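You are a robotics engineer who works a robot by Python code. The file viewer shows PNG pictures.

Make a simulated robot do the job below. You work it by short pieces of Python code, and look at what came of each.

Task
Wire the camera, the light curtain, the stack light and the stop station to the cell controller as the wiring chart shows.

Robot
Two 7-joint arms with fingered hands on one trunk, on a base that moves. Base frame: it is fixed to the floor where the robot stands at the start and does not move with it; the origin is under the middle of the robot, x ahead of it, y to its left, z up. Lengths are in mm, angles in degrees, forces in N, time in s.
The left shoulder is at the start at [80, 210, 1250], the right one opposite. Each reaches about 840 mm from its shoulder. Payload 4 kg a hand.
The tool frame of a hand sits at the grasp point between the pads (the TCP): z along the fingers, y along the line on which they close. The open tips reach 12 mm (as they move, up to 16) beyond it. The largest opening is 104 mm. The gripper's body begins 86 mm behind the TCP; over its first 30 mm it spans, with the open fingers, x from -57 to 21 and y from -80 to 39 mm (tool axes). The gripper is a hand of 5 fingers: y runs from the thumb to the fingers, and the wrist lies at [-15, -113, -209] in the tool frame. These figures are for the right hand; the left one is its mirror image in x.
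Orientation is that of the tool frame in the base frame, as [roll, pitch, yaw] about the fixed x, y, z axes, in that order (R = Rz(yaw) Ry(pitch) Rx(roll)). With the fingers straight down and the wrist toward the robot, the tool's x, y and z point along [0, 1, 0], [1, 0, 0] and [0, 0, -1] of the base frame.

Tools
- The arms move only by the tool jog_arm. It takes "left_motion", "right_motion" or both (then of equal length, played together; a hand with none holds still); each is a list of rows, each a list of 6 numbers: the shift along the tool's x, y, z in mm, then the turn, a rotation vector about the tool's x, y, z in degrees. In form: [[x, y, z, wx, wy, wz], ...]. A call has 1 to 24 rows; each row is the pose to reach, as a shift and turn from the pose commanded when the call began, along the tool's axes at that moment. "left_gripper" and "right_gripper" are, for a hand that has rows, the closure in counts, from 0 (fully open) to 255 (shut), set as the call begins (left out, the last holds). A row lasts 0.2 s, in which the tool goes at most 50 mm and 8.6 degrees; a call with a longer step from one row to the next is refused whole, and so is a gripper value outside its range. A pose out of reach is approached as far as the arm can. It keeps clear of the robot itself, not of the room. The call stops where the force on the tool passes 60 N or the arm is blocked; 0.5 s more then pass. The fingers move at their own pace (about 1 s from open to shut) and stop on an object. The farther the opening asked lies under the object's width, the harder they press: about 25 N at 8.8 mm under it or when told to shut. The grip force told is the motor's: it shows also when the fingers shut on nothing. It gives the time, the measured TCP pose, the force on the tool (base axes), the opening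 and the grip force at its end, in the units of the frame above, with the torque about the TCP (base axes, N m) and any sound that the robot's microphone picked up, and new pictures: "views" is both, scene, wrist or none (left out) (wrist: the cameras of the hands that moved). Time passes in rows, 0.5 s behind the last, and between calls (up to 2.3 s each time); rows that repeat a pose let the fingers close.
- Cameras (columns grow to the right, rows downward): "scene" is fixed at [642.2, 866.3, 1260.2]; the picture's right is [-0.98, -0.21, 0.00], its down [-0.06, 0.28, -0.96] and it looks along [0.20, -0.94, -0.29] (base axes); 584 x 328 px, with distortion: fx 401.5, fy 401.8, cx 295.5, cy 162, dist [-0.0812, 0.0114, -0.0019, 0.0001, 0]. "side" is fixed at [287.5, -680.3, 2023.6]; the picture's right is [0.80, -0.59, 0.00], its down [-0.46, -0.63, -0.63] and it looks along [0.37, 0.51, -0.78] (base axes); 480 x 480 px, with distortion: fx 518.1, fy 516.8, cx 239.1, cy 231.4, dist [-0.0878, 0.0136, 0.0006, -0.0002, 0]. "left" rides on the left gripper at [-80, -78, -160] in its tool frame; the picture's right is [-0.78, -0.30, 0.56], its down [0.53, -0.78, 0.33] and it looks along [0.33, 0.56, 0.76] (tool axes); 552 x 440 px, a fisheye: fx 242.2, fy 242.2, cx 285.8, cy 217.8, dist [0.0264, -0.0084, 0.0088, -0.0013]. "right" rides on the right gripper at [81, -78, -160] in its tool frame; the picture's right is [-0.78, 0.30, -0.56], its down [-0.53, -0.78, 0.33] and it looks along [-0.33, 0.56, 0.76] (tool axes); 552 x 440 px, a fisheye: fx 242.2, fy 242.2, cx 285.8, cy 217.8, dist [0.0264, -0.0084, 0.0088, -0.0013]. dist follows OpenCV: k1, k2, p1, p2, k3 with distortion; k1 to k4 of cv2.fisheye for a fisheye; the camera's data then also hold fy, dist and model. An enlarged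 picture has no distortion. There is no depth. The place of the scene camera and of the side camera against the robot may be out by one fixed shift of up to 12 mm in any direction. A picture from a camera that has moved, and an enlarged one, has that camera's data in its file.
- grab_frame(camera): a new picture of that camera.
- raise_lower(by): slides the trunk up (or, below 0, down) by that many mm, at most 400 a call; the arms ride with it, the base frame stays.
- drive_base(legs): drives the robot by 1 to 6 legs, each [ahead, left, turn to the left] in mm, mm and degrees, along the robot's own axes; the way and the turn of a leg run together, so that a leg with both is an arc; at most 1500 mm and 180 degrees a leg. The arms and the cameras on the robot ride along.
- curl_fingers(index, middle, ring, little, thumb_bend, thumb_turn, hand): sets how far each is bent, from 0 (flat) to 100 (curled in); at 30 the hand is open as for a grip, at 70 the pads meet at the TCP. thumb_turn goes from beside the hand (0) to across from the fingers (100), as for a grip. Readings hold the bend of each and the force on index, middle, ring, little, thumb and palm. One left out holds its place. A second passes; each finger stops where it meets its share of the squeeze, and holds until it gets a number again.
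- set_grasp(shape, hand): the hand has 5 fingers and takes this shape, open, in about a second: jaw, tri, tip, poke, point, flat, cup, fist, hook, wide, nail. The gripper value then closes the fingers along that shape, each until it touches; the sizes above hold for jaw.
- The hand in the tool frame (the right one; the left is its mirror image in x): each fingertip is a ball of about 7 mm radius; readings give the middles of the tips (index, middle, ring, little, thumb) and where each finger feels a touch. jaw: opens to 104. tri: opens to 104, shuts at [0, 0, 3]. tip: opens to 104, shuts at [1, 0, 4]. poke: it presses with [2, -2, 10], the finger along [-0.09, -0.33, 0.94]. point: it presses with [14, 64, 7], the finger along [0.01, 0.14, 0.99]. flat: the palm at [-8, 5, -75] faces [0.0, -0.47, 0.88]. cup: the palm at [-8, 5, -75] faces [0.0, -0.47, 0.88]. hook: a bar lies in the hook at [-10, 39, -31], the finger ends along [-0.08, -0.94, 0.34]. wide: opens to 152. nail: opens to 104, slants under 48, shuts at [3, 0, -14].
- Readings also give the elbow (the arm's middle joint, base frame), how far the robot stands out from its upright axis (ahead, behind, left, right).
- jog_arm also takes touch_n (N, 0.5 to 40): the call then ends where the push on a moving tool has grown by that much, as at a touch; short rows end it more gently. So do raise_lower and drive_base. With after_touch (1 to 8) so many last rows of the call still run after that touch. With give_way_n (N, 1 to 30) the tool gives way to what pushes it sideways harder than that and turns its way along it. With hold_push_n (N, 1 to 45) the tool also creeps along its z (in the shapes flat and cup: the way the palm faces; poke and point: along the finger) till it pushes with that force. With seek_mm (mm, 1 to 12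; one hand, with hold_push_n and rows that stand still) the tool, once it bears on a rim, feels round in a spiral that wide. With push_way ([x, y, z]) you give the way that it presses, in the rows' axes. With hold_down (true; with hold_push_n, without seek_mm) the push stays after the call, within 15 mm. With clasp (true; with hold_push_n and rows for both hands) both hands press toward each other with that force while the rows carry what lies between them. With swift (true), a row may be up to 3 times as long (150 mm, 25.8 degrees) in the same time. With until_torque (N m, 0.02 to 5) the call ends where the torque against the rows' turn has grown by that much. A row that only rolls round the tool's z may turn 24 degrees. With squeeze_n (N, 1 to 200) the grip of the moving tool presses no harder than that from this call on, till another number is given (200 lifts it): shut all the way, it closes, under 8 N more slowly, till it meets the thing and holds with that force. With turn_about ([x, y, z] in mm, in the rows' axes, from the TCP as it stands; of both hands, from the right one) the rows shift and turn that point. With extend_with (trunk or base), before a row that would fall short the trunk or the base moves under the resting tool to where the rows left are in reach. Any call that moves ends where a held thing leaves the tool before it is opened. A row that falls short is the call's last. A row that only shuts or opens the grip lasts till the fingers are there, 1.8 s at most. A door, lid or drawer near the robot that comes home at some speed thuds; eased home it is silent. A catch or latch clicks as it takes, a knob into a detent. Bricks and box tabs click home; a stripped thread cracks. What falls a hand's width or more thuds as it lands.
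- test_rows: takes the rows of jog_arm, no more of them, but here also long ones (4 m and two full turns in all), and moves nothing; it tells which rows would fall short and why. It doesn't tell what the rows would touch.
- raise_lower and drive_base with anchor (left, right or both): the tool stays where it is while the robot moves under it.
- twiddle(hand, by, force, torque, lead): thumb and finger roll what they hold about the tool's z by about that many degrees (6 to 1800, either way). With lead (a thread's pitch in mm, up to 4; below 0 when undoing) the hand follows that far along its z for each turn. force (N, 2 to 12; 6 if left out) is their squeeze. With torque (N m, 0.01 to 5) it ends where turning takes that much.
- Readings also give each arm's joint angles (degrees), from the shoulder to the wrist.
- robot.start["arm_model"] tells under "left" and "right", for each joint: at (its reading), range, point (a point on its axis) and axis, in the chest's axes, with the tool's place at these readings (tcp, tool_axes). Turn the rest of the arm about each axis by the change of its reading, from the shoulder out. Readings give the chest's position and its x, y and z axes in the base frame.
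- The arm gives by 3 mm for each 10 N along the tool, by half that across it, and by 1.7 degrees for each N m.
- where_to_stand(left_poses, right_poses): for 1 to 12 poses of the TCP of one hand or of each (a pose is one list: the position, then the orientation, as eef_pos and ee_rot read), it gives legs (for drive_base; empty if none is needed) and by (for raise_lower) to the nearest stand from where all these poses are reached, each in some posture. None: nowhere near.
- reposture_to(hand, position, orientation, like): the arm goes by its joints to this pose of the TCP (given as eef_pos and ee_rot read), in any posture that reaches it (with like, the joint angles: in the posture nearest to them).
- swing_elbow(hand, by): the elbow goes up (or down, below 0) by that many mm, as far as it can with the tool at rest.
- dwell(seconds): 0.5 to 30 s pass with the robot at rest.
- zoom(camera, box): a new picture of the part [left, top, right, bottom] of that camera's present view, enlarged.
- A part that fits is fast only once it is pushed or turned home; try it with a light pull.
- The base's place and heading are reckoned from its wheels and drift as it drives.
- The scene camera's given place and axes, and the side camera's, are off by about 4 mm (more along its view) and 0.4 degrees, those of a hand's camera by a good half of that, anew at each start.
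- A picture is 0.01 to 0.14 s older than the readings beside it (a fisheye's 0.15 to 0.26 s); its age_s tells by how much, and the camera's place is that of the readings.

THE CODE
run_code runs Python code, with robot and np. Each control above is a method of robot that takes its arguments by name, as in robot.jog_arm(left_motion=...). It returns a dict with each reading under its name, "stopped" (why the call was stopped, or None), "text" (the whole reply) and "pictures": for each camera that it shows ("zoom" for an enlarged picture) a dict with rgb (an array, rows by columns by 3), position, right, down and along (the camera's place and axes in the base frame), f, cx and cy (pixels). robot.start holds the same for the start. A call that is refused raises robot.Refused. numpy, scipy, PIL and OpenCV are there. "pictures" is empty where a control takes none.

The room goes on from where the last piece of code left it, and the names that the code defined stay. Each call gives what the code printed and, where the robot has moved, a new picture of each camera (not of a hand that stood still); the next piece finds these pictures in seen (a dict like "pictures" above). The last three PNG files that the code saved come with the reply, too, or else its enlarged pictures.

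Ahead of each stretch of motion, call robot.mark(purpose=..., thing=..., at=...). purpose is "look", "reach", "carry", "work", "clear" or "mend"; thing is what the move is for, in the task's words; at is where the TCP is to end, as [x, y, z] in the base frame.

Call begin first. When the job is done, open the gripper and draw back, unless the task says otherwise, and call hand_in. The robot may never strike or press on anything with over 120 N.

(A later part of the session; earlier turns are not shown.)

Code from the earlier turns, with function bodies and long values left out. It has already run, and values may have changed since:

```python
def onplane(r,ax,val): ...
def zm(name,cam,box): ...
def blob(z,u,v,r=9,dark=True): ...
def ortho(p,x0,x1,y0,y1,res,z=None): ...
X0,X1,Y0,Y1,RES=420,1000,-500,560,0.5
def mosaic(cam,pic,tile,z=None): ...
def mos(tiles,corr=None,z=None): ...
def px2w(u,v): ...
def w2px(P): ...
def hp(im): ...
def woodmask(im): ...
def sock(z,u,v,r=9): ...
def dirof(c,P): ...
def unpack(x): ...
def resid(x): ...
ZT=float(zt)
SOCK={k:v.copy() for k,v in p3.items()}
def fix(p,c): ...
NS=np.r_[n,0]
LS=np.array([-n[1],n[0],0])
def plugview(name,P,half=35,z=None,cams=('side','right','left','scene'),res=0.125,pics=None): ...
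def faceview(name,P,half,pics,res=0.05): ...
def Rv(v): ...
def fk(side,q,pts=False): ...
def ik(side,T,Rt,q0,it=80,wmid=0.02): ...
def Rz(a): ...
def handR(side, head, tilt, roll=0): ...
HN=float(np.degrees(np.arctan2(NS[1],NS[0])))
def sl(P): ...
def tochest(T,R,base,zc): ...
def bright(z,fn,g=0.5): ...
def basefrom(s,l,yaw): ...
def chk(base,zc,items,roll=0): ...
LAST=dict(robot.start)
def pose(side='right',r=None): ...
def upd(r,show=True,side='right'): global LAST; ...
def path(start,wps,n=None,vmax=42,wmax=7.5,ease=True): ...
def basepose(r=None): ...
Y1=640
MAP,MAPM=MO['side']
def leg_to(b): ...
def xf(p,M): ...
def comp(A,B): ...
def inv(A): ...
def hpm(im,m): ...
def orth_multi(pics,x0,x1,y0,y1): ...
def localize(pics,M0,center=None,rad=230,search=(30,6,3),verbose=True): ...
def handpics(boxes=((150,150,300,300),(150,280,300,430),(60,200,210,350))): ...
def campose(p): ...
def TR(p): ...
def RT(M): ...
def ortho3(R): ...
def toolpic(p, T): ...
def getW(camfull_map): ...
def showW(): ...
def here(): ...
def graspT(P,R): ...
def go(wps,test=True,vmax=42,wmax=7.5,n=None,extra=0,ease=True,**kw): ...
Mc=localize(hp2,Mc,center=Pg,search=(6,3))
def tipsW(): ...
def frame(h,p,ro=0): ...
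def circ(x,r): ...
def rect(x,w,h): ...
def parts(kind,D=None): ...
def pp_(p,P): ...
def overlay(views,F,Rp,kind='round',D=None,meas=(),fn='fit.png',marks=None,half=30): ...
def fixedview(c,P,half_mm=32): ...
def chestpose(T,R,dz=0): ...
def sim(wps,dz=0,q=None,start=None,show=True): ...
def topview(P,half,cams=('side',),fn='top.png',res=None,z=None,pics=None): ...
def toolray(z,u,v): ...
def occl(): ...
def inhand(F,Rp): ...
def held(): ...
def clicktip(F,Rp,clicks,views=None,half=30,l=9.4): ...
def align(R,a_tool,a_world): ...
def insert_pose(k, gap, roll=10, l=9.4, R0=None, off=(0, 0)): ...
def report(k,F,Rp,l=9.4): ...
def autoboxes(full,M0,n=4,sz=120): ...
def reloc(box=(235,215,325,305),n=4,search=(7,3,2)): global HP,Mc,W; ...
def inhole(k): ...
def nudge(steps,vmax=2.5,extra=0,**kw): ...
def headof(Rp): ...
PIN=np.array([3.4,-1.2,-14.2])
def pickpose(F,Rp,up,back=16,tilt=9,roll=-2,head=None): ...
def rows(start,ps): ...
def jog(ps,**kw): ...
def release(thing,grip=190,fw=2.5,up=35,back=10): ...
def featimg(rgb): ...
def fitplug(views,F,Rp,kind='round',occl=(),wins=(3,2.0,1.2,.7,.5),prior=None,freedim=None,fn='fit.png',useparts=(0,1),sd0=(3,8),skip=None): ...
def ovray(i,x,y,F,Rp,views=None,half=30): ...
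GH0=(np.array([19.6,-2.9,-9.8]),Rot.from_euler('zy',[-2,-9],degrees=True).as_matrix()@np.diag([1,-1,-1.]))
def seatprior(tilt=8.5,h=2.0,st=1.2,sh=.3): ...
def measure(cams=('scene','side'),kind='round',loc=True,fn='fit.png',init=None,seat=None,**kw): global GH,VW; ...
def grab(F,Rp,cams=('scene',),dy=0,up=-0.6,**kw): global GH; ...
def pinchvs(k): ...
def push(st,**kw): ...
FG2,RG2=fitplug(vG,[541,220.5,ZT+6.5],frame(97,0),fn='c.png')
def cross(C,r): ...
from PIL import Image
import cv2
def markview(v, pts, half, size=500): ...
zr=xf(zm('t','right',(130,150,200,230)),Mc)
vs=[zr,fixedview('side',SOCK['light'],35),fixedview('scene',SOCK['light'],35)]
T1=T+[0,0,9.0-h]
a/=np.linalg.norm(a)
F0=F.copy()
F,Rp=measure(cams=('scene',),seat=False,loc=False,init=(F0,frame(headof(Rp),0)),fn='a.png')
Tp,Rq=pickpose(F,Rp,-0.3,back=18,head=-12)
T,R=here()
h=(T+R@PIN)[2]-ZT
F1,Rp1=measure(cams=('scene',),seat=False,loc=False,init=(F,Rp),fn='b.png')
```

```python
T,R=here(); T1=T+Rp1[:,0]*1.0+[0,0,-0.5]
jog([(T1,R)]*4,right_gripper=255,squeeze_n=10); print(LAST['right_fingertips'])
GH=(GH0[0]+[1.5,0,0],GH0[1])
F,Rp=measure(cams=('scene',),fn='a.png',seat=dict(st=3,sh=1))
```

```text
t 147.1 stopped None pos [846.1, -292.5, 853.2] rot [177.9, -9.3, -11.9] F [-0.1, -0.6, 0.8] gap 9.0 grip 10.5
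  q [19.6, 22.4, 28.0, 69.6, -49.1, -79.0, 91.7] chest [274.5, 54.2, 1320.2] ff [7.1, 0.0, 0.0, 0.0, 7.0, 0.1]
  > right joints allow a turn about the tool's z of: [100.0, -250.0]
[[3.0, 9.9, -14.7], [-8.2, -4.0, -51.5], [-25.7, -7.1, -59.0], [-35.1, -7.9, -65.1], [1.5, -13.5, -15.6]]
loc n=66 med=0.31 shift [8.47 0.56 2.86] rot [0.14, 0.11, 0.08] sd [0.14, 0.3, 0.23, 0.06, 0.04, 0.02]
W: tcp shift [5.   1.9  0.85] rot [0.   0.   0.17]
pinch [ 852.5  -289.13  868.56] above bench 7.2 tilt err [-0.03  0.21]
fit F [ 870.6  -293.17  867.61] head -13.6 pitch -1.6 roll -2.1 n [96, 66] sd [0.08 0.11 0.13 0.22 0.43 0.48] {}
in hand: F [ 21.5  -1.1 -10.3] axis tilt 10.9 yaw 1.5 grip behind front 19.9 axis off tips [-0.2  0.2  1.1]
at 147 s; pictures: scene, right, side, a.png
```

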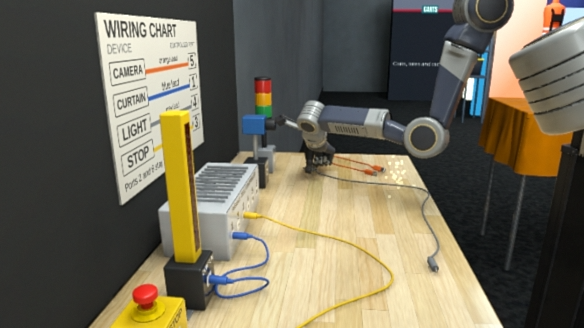

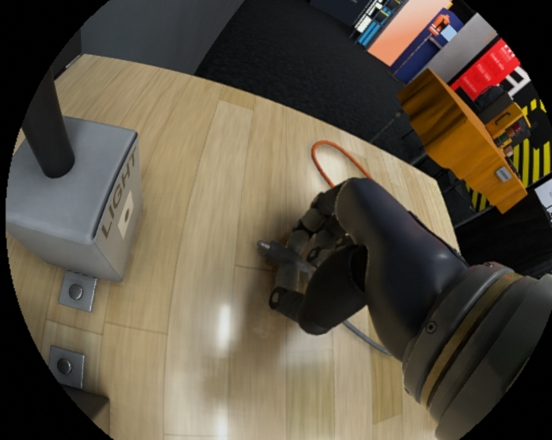

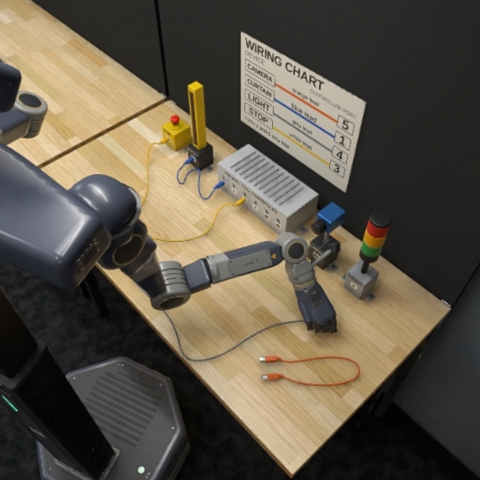

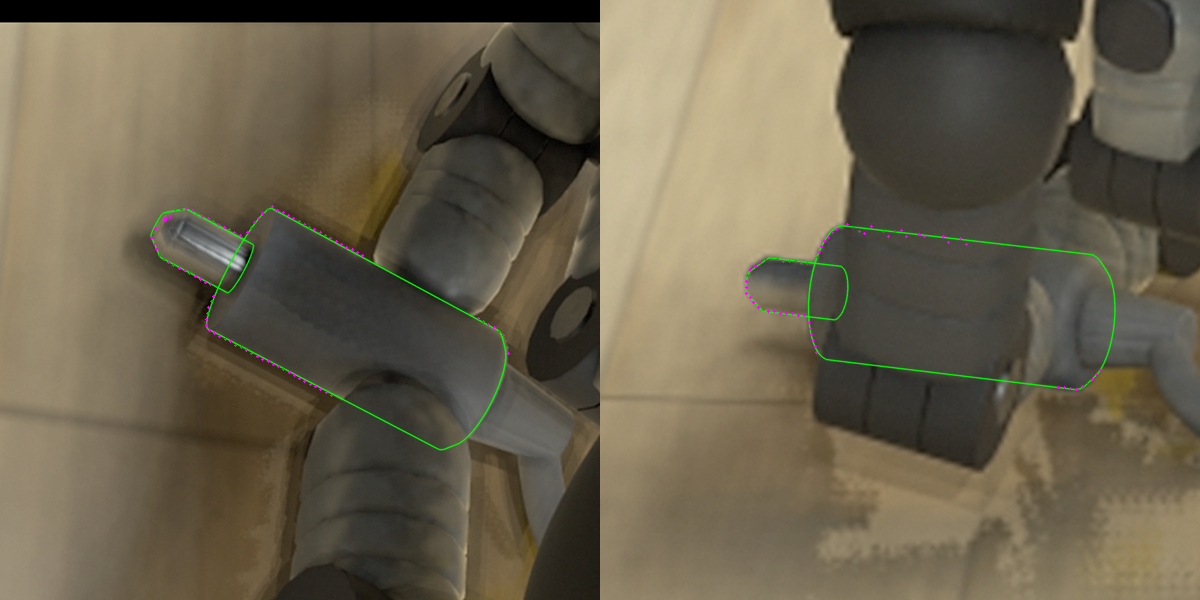

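```python
Ti,Ri=insert_pose('light',28,roll=5); T,R=here()
robot.mark(purpose='carry',thing='grey lead, first plug to the stack light',at=[float(x) for x in Ti])
go([(T+[0,0,10],R),(Ti-NS*25,Ri),(Ti,Ri)],vmax=14,wmax=5.5,extra=1,right_gripper=255,squeeze_n=15)
print(LAST['right_fingertips'])
F,Rp=measure(cams=('scene',),fn='a.png',seat=dict(st=3,sh=1)); report('light',F,Rp); pinchvs('light')
zr=xf(zm('t','right',(200,190,300,290)),Mc)
overlay([zr,fixedview('scene',SOCK['light']-NS*22,45)],F+Rp[:,0]*25,Rp,fn='b.png',marks=[SOCK['light']],half=35)
```

```text
t 149.0 stopped None pos [902.3, -277.6, 885.5] rot [-174.5, -10.6, 6.6] F [-0.6, -0.3, -0.8] gap 7.5 grip 14.9
  q [24.0, 27.3, 27.9, 72.1, -35.7, -72.7, 66.1] chest [274.8, 54.1, 1320.1] ff [13.0, 0.0, 0.1, 0.0, 12.7, 0.0]
  > right joints allow a turn about the tool's z of: [90.0, -170.0]
  rows 8 err [-0.1  1.3 -0.6] [0.3 0.5 0.1]
[[3.0, 9.9, -14.7], [-8.9, -1.6, -58.3], [-25.4, -5.2, -65.3], [-36.3, -6.6, -70.7], [2.1, -11.6, -15.9]]
loc n=50 med=0.22 shift [8.98 2.78 2.88] rot [0.09, 0.34, 0.25] sd [0.25, 0.32, 0.25, 0.06, 0.06, 0.03]
W: tcp shift [ 5.92  1.41 -0.11] rot [0.   0.   0.43]
pinch [ 908.95 -276.27  900.02] above bench 38.7 tilt err [0.03 0.21]
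fit F [ 926.87 -272.86  898.98] head 9.4 pitch 2.3 roll 5.2 n [92, 100] sd [0.09 0.11 0.09 0.21 0.57 0.58] {}
in hand: F [21.1 -2.  -9.7] axis tilt 8.5 yaw -1.6 grip behind front 19.2 axis off tips [-0.4 -0.6  2.7]
tip vs light: depth -27.41  left 2.02  up -1.80 | yaw 3.2 pitch 2.3
tips vs light: index s,l,z [-55.1 -11.1  -1.8] thumb [-56.9  10.2   1.3] mid [-56.   -0.4  -0.3]
at 149 s; pictures: scene, right, side, a.png, b.png
```

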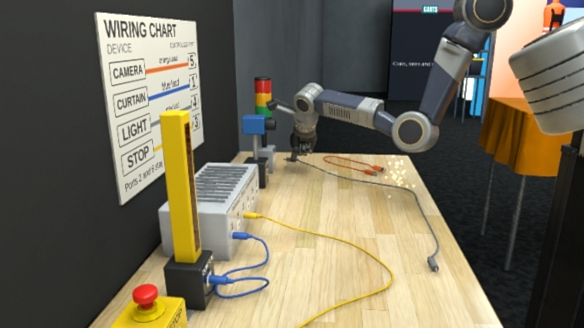

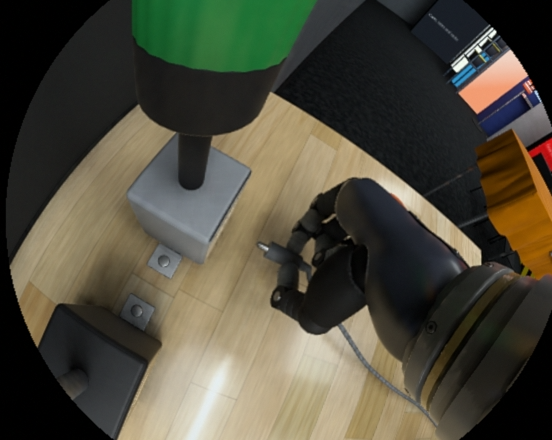

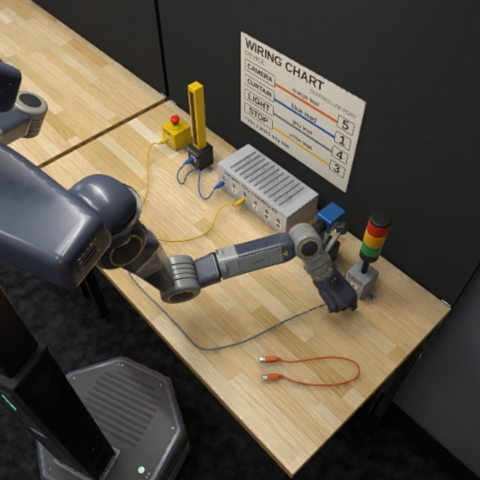

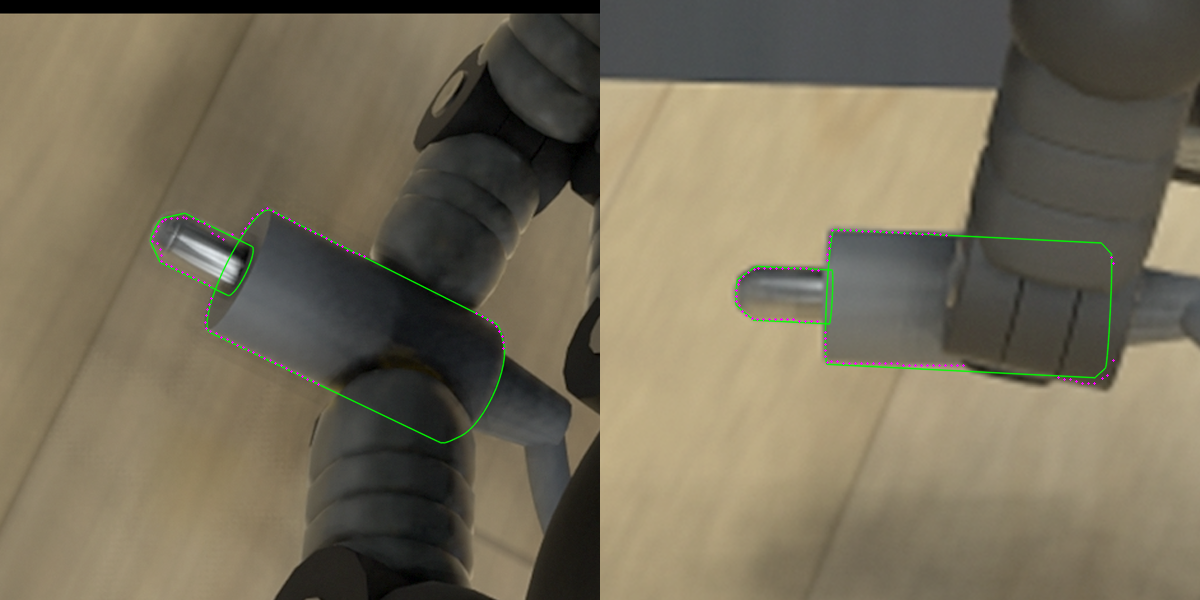

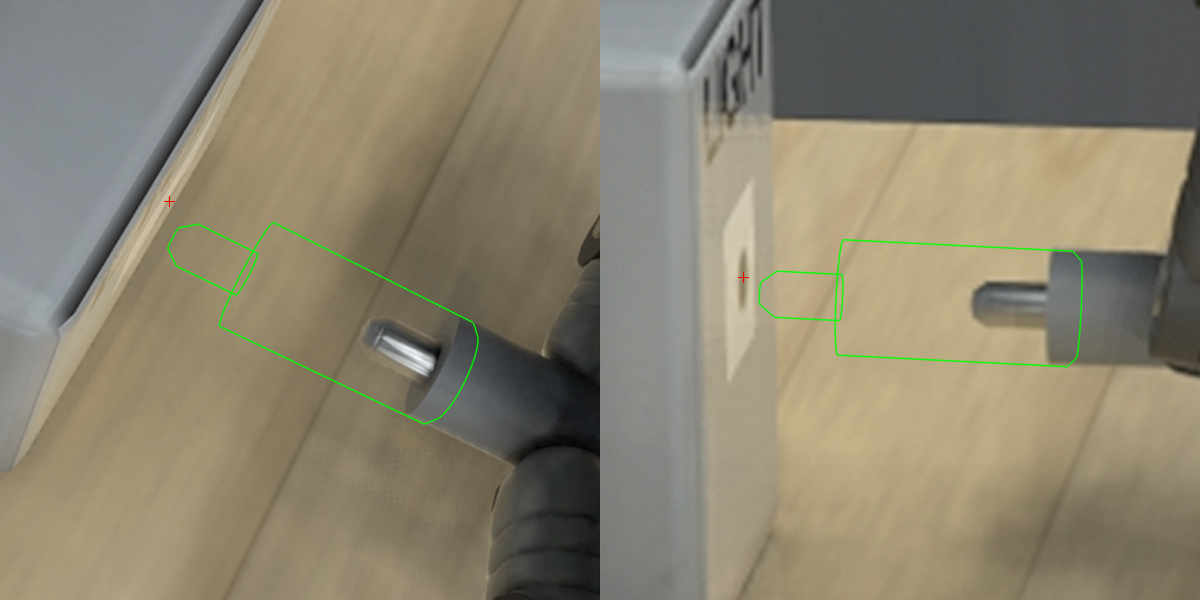

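```python
def sq(k,h): 
    S=SOCK[k]; return np.array([S+LS*a*h+[0,0,b*h] for a,b in [(1,1),(1,-1),(-1,-1),(-1,1)]])
def crop(v,P,half,size=900,pts=None):
    sc_=v['f']/((P-v['position'])@v['along']); c=pp_(v,P[None])[0]; k=size/2/(half*sc_)
    A=np.array([[k,0,size/2-k*c[0]],[0,k,size/2-k*c[1]]]); im=cv2.warpAffine(v['rgb'],A,(size,size),flags=cv2.INTER_CUBIC)
    im=(255*(im/255.)**.75).astype(np.uint8)
    if pts is not None:
        for u in pp_(v,np.atleast_2d(pts))@A[:,:2].T+A[:,2]: cv2.drawMarker(im,(int(round(u[0])),int(round(u[1]))),(255,0,0),cv2.MARKER_CROSS,9,1)
    return im,A
u=pp_(xf(HP[0],Mc),SOCK['light'][None]) if False else None
zr2=xf(zm('t','right',(205,190,255,240)),Mc)
pts=np.vstack([SOCK['light'],sq('light',10)])
Image.fromarray(np.hstack([crop(zr2,SOCK['light'],16,700,pts)[0],crop(fixedview('side',SOCK['light'],35),SOCK['light'],16,700,pts)[0]])).save('b.png')
```

```text
at 149 s; pictures: b.png
```

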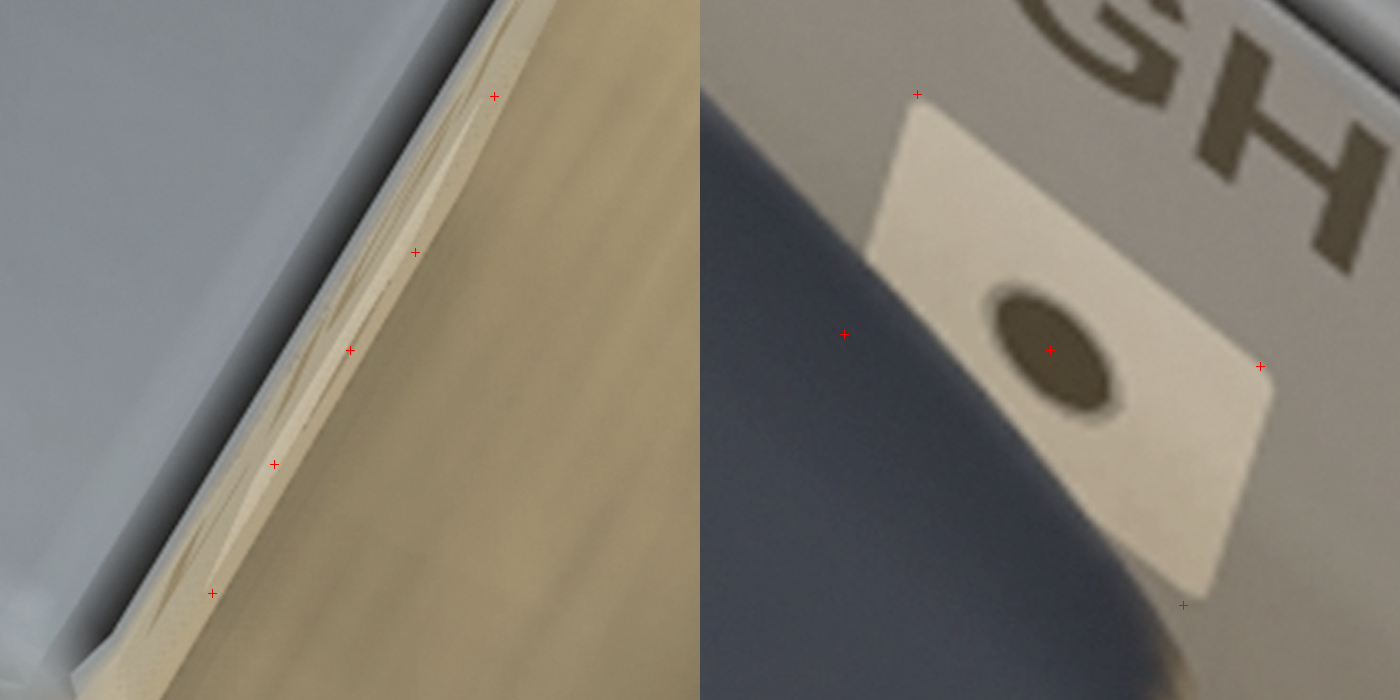

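```python
Ti,Ri=insert_pose('light',4,R0=here()[1])
robot.mark(purpose='carry',thing='grey lead, first plug to the stack light',at=[float(x) for x in Ti])
go([(Ti-NS*8,Ri),(Ti,Ri)],vmax=8,wmax=3,extra=1)
F,Rp=measure(cams=('scene',),fn='a.png',seat=dict(st=3,sh=1)); report('light',F,Rp); pinchvs('light')
overlay([fixedview('scene',SOCK['light']-NS*10,30)],F+Rp[:,0]*0,Rp,fn='b.png',marks=[SOCK['light']],half=25)
```

```text
t 149.9 stopped None pos [926.6, -275.8, 887.8] rot [-174.9, -8.2, 3.4] F [0.3, 0.6, 0.8] gap 7.2 grip 15.1
  q [24.9, 34.2, 26.8, 63.2, -41.2, -74.7, 70.9] chest [274.8, 54.1, 1320.1] ff [12.9, 0.0, 0.0, 0.0, 12.6, 0.1]
  > right joints allow a turn about the tool's z of: [60.0, -160.0]
  rows 4 err [ 1.6 -0.1 -0.6] [-0.4  0.1 -0. ]
loc n=29 med=0.19 shift [6.64 2.65 2.83] rot [0.3, 0.04, 0.19] sd [0.16, 0.36, 0.38, 0.06, 0.07, 0.05]
W: tcp shift [2.93 1.17 1.14] rot [0.   0.   0.19]
pinch [ 930.86 -274.61  903.53] above bench 42.2 tilt err [ 0.26 -0.11]
fit F [ 949.19 -272.56  901.38] head 5.1 pitch -1.7 roll 4.9 n [91, 81] sd [0.11 0.08 0.09 0.21 0.66 0.47] {}
in hand: F [21.3 -1.7 -9.4] axis tilt 10.0 yaw -0.6 grip behind front 18.8 axis off tips [-0.3 -0.7  1.7]
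tip vs light: depth -5.17  left -0.79  up -0.06 | yaw -1.1 pitch -1.7
tips vs light: index s,l,z [-32.9 -12.2   0.8] thumb [-33.8   9.9   4.1] mid [-33.3  -1.1   2.4]
at 150 s; pictures: scene, right, side, a.png, b.png
```

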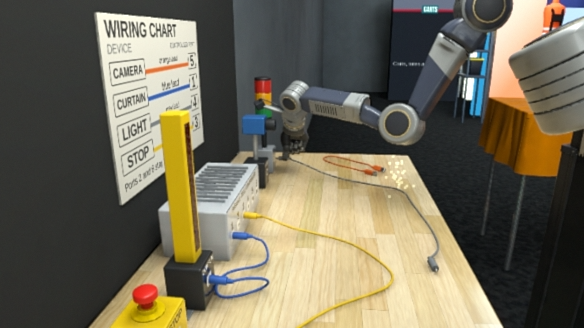

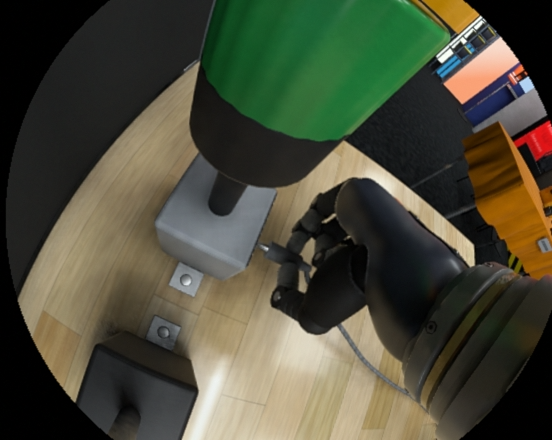

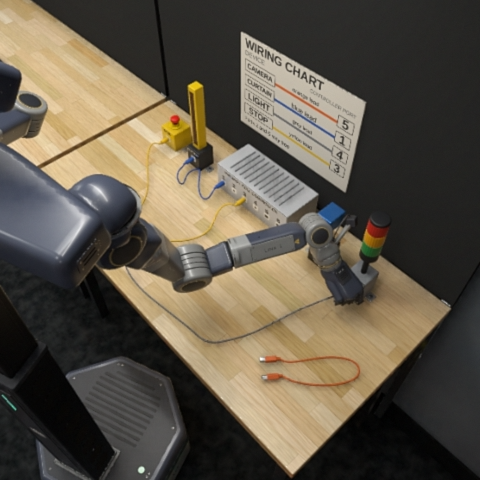

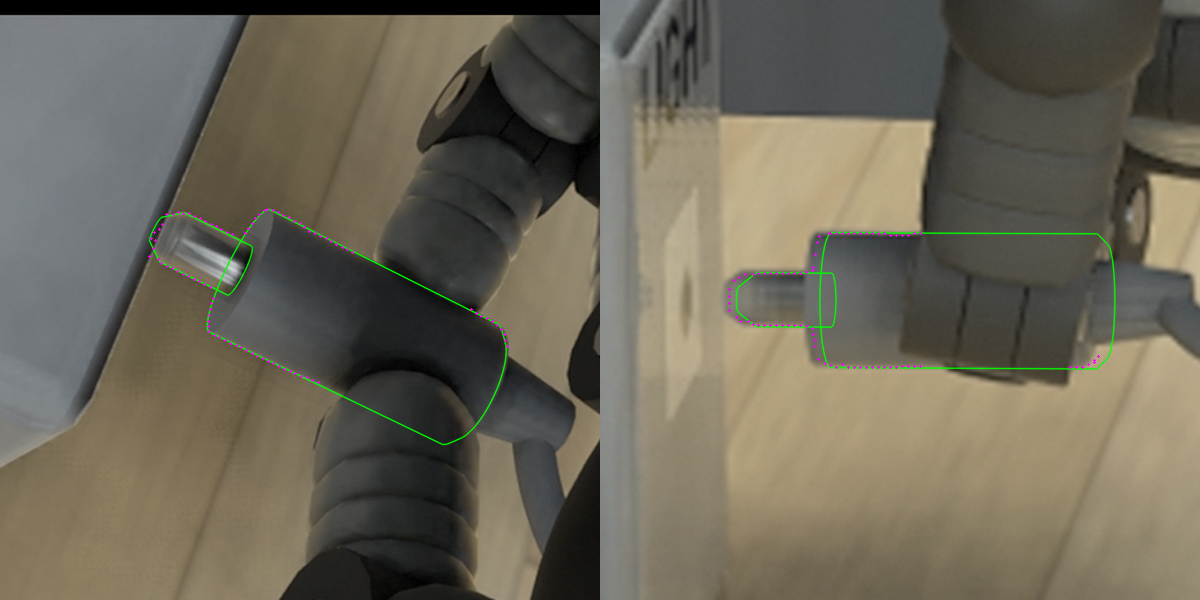

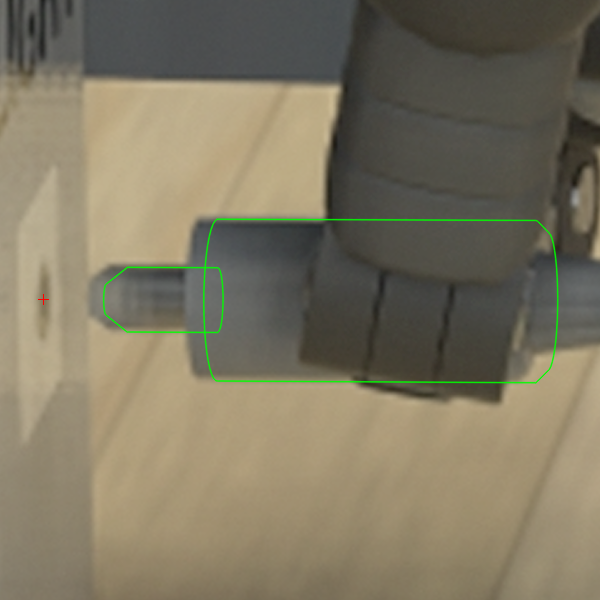

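```python
reloc(n=6)
print([p.get('age_s') for p in HP], HP[0].keys())
F,Rp=measure(cams=('scene',),fn='a.png',seat=dict(st=3,sh=1),loc=False); report('light',F,Rp); pinchvs('light')
im,m=orth_multi([xf(p,Mc) for p in HP],850,1050,-380,-140)
i0=int((X1-1050)/RES); j0=int((Y1+140)/RES)
ref=MAP[i0:i0+im.shape[0],j0:j0+im.shape[1]]
Image.fromarray(np.hstack([im,ref]).astype(np.uint8)).save('b.png'); print(im.shape,RES)
```

```text
loc n=19 med=0.16 shift [6.7  2.64 2.15] rot [0.35, 0.13, 0.23] sd [0.23, 1.32, 0.83, 0.32, 0.12, 0.14]
W: tcp shift [2.76 1.29 0.48] rot [0.   0.   0.22]
pinch [ 930.69 -274.49  902.87] above bench 41.5 tilt err [ 0.32 -0.02]
[0.202, 0.202, 0.202, 0.202, 0.202, 0.202] dict_keys(['position', 'right', 'down', 'along', 'f', 'cx', 'cy', 'fy', 'dist', 'model', 'age_s', 'rgb'])
fit F [ 949.12 -272.15  901.5 ] head 5.6 pitch -0.5 roll 4.9 n [92, 76] sd [0.11 0.08 0.09 0.21 0.75 0.5 ] {}
in hand: F [ 21.5  -2.  -10.1] axis tilt 8.8 yaw -1.3 grip behind front 18.9 axis off tips [-0.2 -0.9  1.3]
tip vs light: depth -5.19  left -0.29  up 0.26 | yaw -0.6 pitch -0.5
tips vs light: index s,l,z [-33.  -12.1   0.2] thumb [-33.9  10.1   3.4] mid [-33.5  -1.    1.8]
Traceback (most recent call last):
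  File "code112", line 7, in <module>
    Image.fromarray(np.hstack([im,ref]).astype(np.uint8)).save('b.png'); print(im.shape,RES)
                    ~~~~~~~~~^^^^^^^^^^
ValueError: all the input array dimensions except for the concatenation axis must match exactly, but along dimension 0, the array at index 0 has size 400 and the array at index 1 has size 0
at 150 s; pictures: a.png
```

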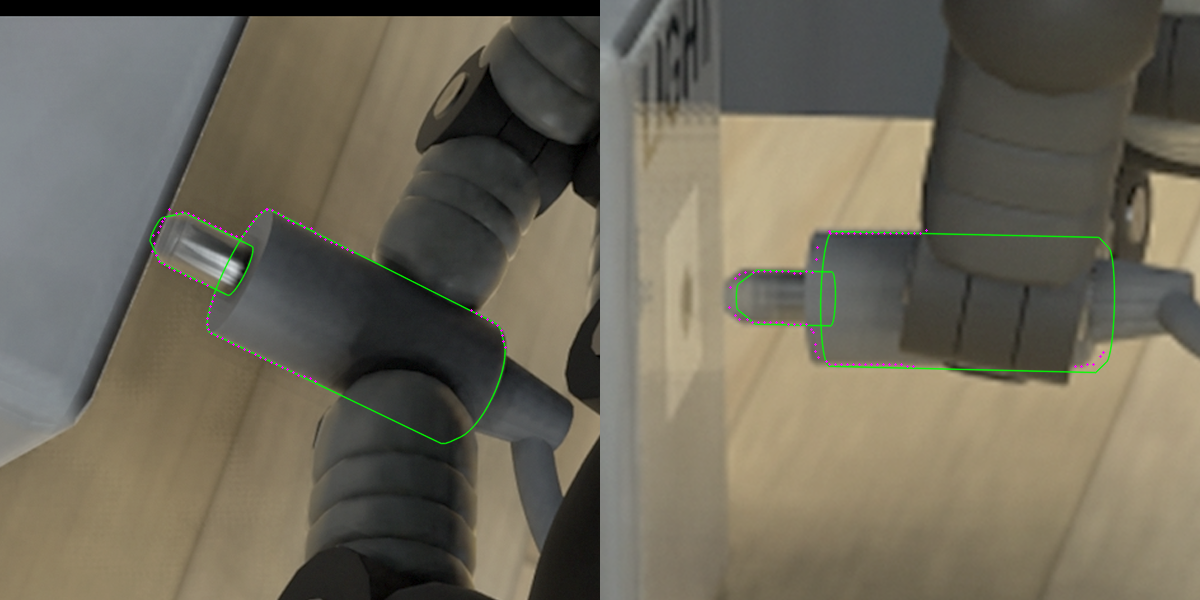

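```python
T,R=here(); robot.mark(purpose='work',thing='grey plug into the stack light socket',at=[float(x) for x in T+NS*14])
push([(2,.5,0),(4,.5,0),(6,.5,0),(8,.5,0),(9.5,.5,0)],touch_n=3.5)
F,Rp=measure(cams=('scene',),seat=False,fn='a.png',useparts=(0,)); report('light',F,Rp); pinchvs('light')
```

```text
t 151.7 stopped stopped in row 5 (right hand): the force on the tool changed by as much as was asked; the commanded pose now lies on the row's line, as far along as the tool got pos [932.1, -276.0, 887.8] rot [-174.7, -8.4, 3.6] F [-1.3, 0.0, -0.5] gap 7.1 grip 15.1
  q [25.1, 35.3, 26.6, 61.6, -41.7, -74.3, 71.6] chest [274.6, 54.1, 1320.1] ff [12.9, 0.0, 0.1, 0.1, 12.2, 0.0]
  > right joints allow a turn about the tool's z of: [60.0, -160.0]
  > stopped in row 5 (right hand): the force on the tool changed by as much as was asked; the commanded pose now lies on the row's line, as far along as the tool got
  moved s,l,z 5.4 -0.8 0.0 | force s,l,z -1.3 0.1 -0.5 tips [3.8, 10.4, -13.6] [2.4, -11.9, -15.1]
loc n=28 med=0.14 shift [8.37 2.01 3.35] rot [0.26, 0.18, 0.13] sd [0.22, 0.33, 0.43, 0.05, 0.08, 0.05]
W: tcp shift [5.29 3.01 1.22] rot [ 0.    0.   -0.02]
pinch [ 938.67 -273.03  903.61] above bench 42.3 tilt err [0.02 0.11]
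fit F [ 956.84 -271.    901.12] head 3.9 pitch -3.9 roll 5.0 n [60, 54] sd [0.11 0.14 0.15 0.21 0.69 0.68] {}
in hand: F [21.1 -1.6 -9. ] axis tilt 12.3 yaw 0.9 grip behind front 18.7 axis off tips [-0.3 -1.1  1.4]
tip vs light: depth 2.58  left -0.26  up -0.68 | yaw -2.3 pitch -3.9
tips vs light: index s,l,z [-25.  -11.5   0.9] thumb [-25.9  10.7   4.2] mid [-25.4  -0.4   2.5]
at 152 s; pictures: scene, right, side, a.png
```

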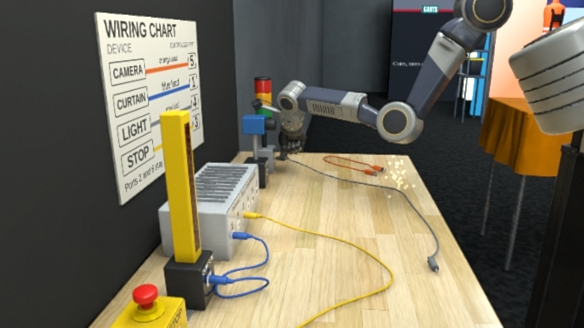

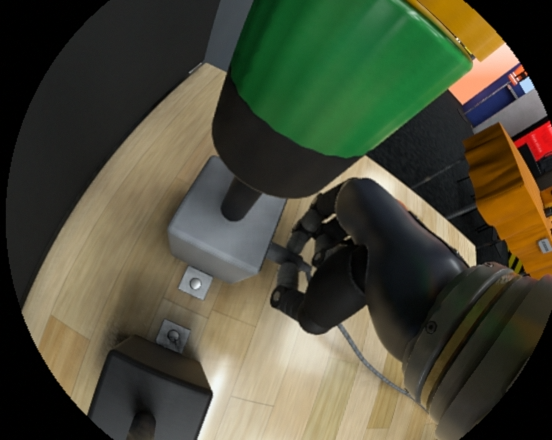

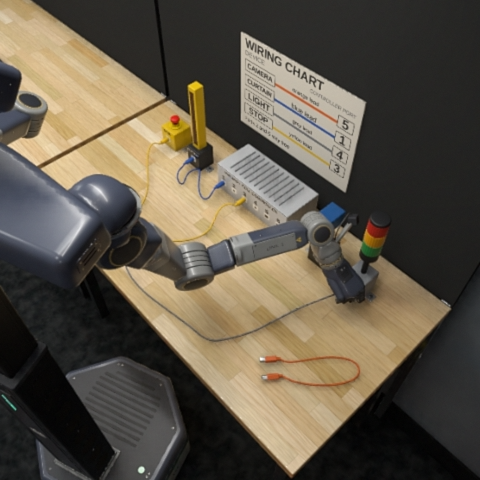

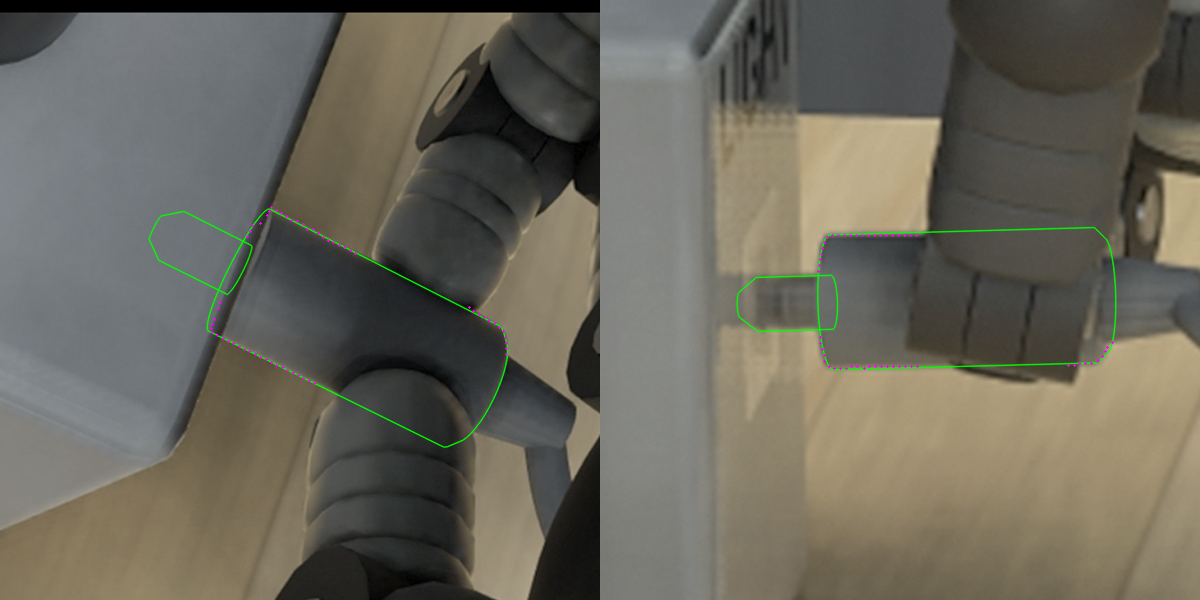

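```python
push([(1.5,-.4,-1.0),(3.5,-.4,-1.1),(5.5,-.2,-1.1),(7.5,.1,-1.1),(9.5,.5,-1.0),(11.5,.9,-.9),(13.5,1.3,-.8)],touch_n=17)
F,Rp=measure(cams=('scene',),seat=False,fn='a.png',useparts=(0,),init=(SOCK['light']-NS*1,frame(HN,0))); report('light',F,Rp); pinchvs('light')
```

```text
t 153.5 stopped None pos [939.9, -274.4, 886.9] rot [-174.8, -8.3, 3.1] F [-11.2, -2.4, 0.8] gap 7.2 grip 14.5
  q [25.7, 37.3, 26.3, 57.9, -42.7, -73.5, 73.1] chest [271.4, 54.4, 1320.8] ff [13.3, 0.0, 0.0, 0.1, 12.2, 0.0]
  > right joints allow a turn about the tool's z of: [50.0, -150.0]
  > heard: snap
  moved s,l,z 7.9 0.7 -0.9 | force s,l,z -11.4 -1.2 0.8 tips [3.2, 9.5, -14.4] [2.1, -11.8, -16.4]
loc n=30 med=0.18 shift [7.93 2.52 2.52] rot [0.18, 0.19, 0.0] sd [0.34, 0.44, 0.83, 0.06, 0.16, 0.09]
W: tcp shift [5.28 1.88 0.23] rot [0.   0.   0.16]
pinch [ 946.49 -272.54  901.72] above bench 40.4 tilt err [0.11 0.14]
fit F [ 963.7  -270.66  900.55] head 4.0 pitch -1.2 roll -0.0 n [21, 54] sd [0.17 0.53 0.22 0.21 0.8  1.45] {}
in hand: F [ 20.3  -1.8 -10.5] axis tilt 9.5 yaw 0.2 grip behind front 18.3 axis off tips [-0.3 -0.7  1.9]
tip vs light: depth 9.45  left -0.65  up -0.81 | yaw -2.2 pitch -1.2
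tips vs light: index s,l,z [-17.9 -11.   -0.2] thumb [-18.5  10.1   3.5] mid [-18.2  -0.4   1.6]
at 154 s; pictures: scene, right, side, a.png
```

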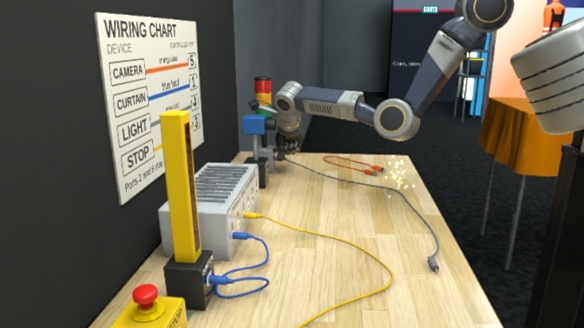

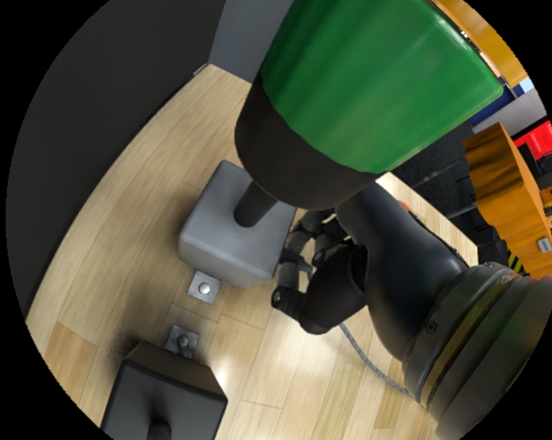

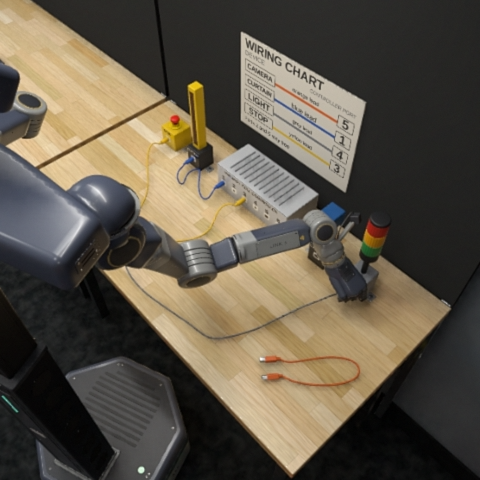

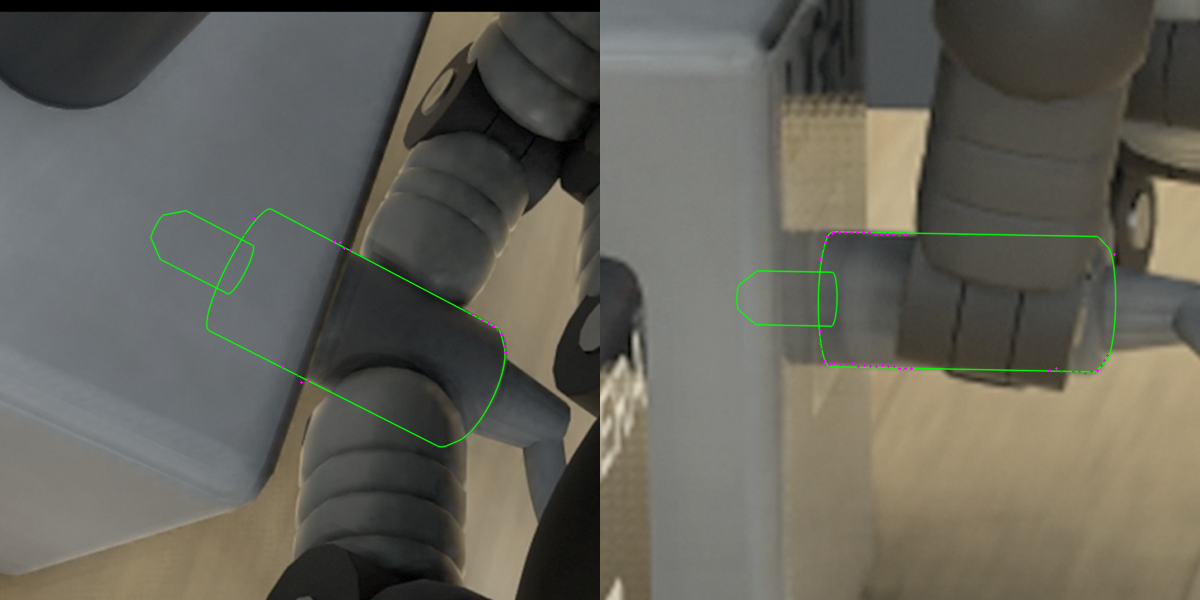

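```python
T,R=here(); robot.mark(purpose='work',thing='light pull on the grey plug in the stack light',at=[float(x) for x in T-NS*2])
nudge([(-8.8,-1.8,-0.2)],vmax=3,extra=1)
F,Rp=measure(cams=('scene',),seat=False,fn='a.png',useparts=(0,),init=(SOCK['light'],frame(HN,0))); report('light',F,Rp)
# locate the second grey plug
vs=[fixedview('scene',FG2,45),fixedview('side',FG2,45)]
overlay(vs,FG2,RG2,fn='b.png',half=45)
```

```text
t 154.6 stopped None pos [936.9, -274.9, 886.4] rot [-174.9, -8.4, 3.6] F [0.3, 0.7, 0.7] gap 7.0 grip 14.5
  q [25.6, 36.2, 26.4, 59.7, -42.0, -73.5, 72.1] chest [275.1, 55.1, 1320.7] ff [12.8, 0.0, 0.0, 0.0, 14.0, 0.1]
  > right joints allow a turn about the tool's z of: [60.0, -160.0]
  rows 4 err [ 5.6  2.2 -0.3] [-0.1 -0.1  0.5]
  moved s,l,z -3.0 -0.2 -0.5 | force s,l,z 0.4 0.7 0.7 tips [4.1, 10.2, -13.4] [3.2, -12.4, -15.2]
loc n=22 med=0.18 shift [8.8  2.3  2.96] rot [0.18, 0.09, -0.08] sd [0.39, 0.47, 0.85, 0.06, 0.16, 0.09]
W: tcp shift [6.66 1.78 1.27] rot [0.   0.   0.02]
pinch [ 944.85 -273.11  902.27] above bench 40.9 tilt err [ 0.22 -0.05]
fit F [ 963.81 -270.5   900.7 ] head 5.2 pitch -1.4 roll 0.0 n [23, 53] sd [0.16 0.37 0.19 0.22 0.77 1.2 ] {}
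in hand: F [22.1 -2.2 -9.8] axis tilt 9.9 yaw -0.7 grip behind front 18.9 axis off tips [-0.2 -0.9  1.3]
tip vs light: depth 9.59  left -0.31  up -0.68 | yaw -1.0 pitch -1.4
at 155 s; pictures: scene, side, a.png, b.png
```

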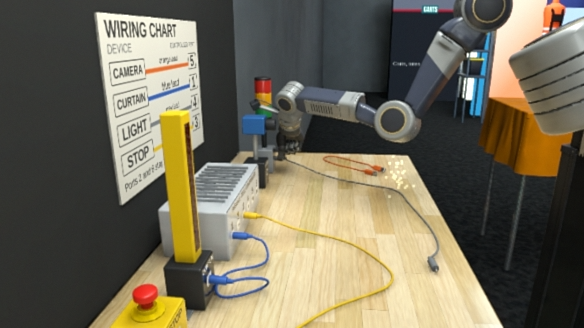

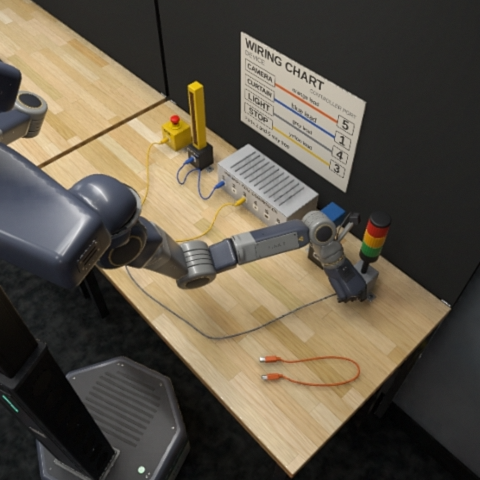

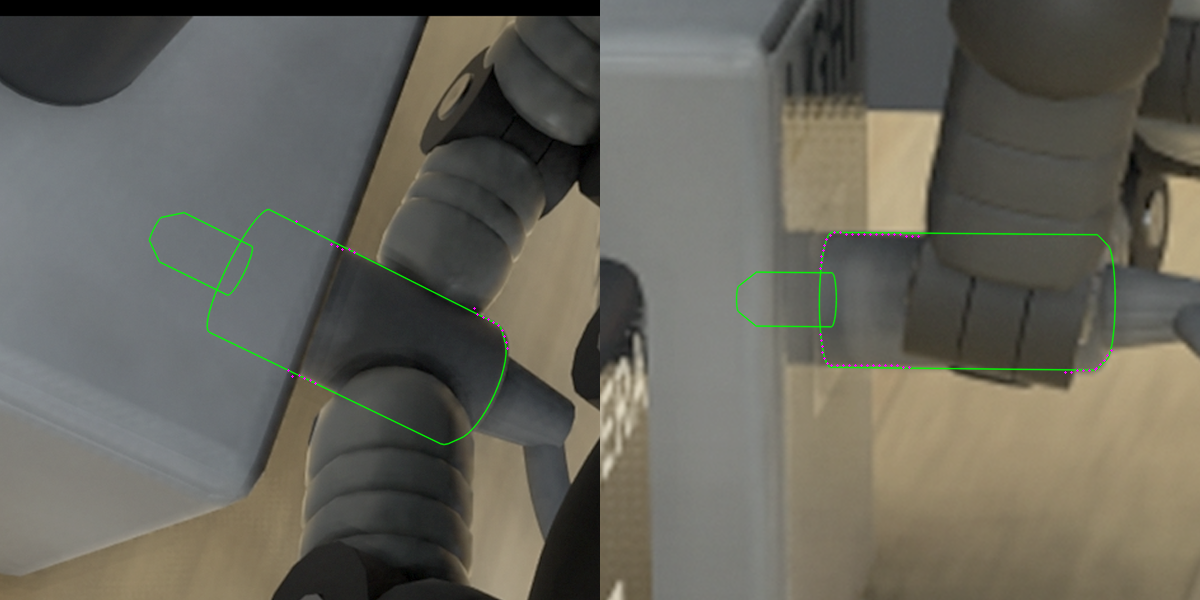

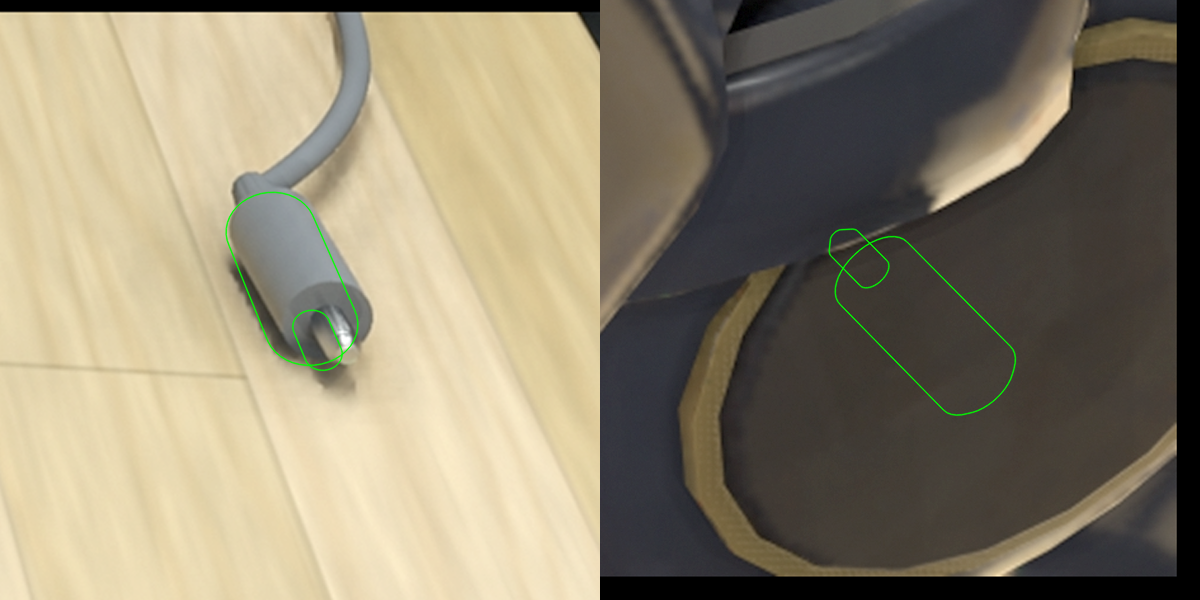

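```python
nudge([(-3.2,-.6,0)],vmax=2,extra=1)
F,Rp=measure(cams=('scene',),seat=False,fn='a.png',useparts=(0,),init=(SOCK['light'],frame(HN,0))); report('light',F,Rp)
```

```text
t 155.2 stopped None pos [936.7, -274.9, 887.9] rot [-174.9, -8.5, 3.8] F [5.5, 1.4, 0.1] gap 6.9 grip 14.8
  q [25.4, 35.9, 26.4, 60.4, -41.8, -73.7, 71.8] chest [276.7, 54.8, 1320.9] ff [12.8, 0.0, 0.1, 0.0, 14.3, 0.1]
  > right joints allow a turn about the tool's z of: [60.0, -160.0]
  rows 3 err [2.9 0.9 1.5] [ 0.  -0.1  0.2]
  moved s,l,z -0.2 0.0 1.5 | force s,l,z 5.6 0.8 0.1 tips [3.6, 9.0, -14.0] [4.5, -13.0, -14.9]
loc n=27 med=0.23 shift [8.14 1.02 2.92] rot [0.19, 0.19, -0.09] sd [0.44, 0.44, 0.88, 0.07, 0.18, 0.09]
W: tcp shift [ 5.68  1.75 -0.64] rot [ 0.   0.  -0.1]
pinch [ 943.64 -273.14  901.86] above bench 40.5 tilt err [0.15 0.22]
fit F [ 963.72 -270.24  900.7 ] head 4.8 pitch -1.2 roll 0.0 n [22, 51] sd [0.16 0.35 0.18 0.22 0.82 1.37] {}
in hand: F [23.2 -2.4 -9.9] axis tilt 9.8 yaw -0.2 grip behind front 19.7 axis off tips [-0.2 -0.3  1.2]
tip vs light: depth 9.53  left -0.11  up -0.65 | yaw -1.4 pitch -1.2
at 155 s; pictures: scene, side, a.png
```

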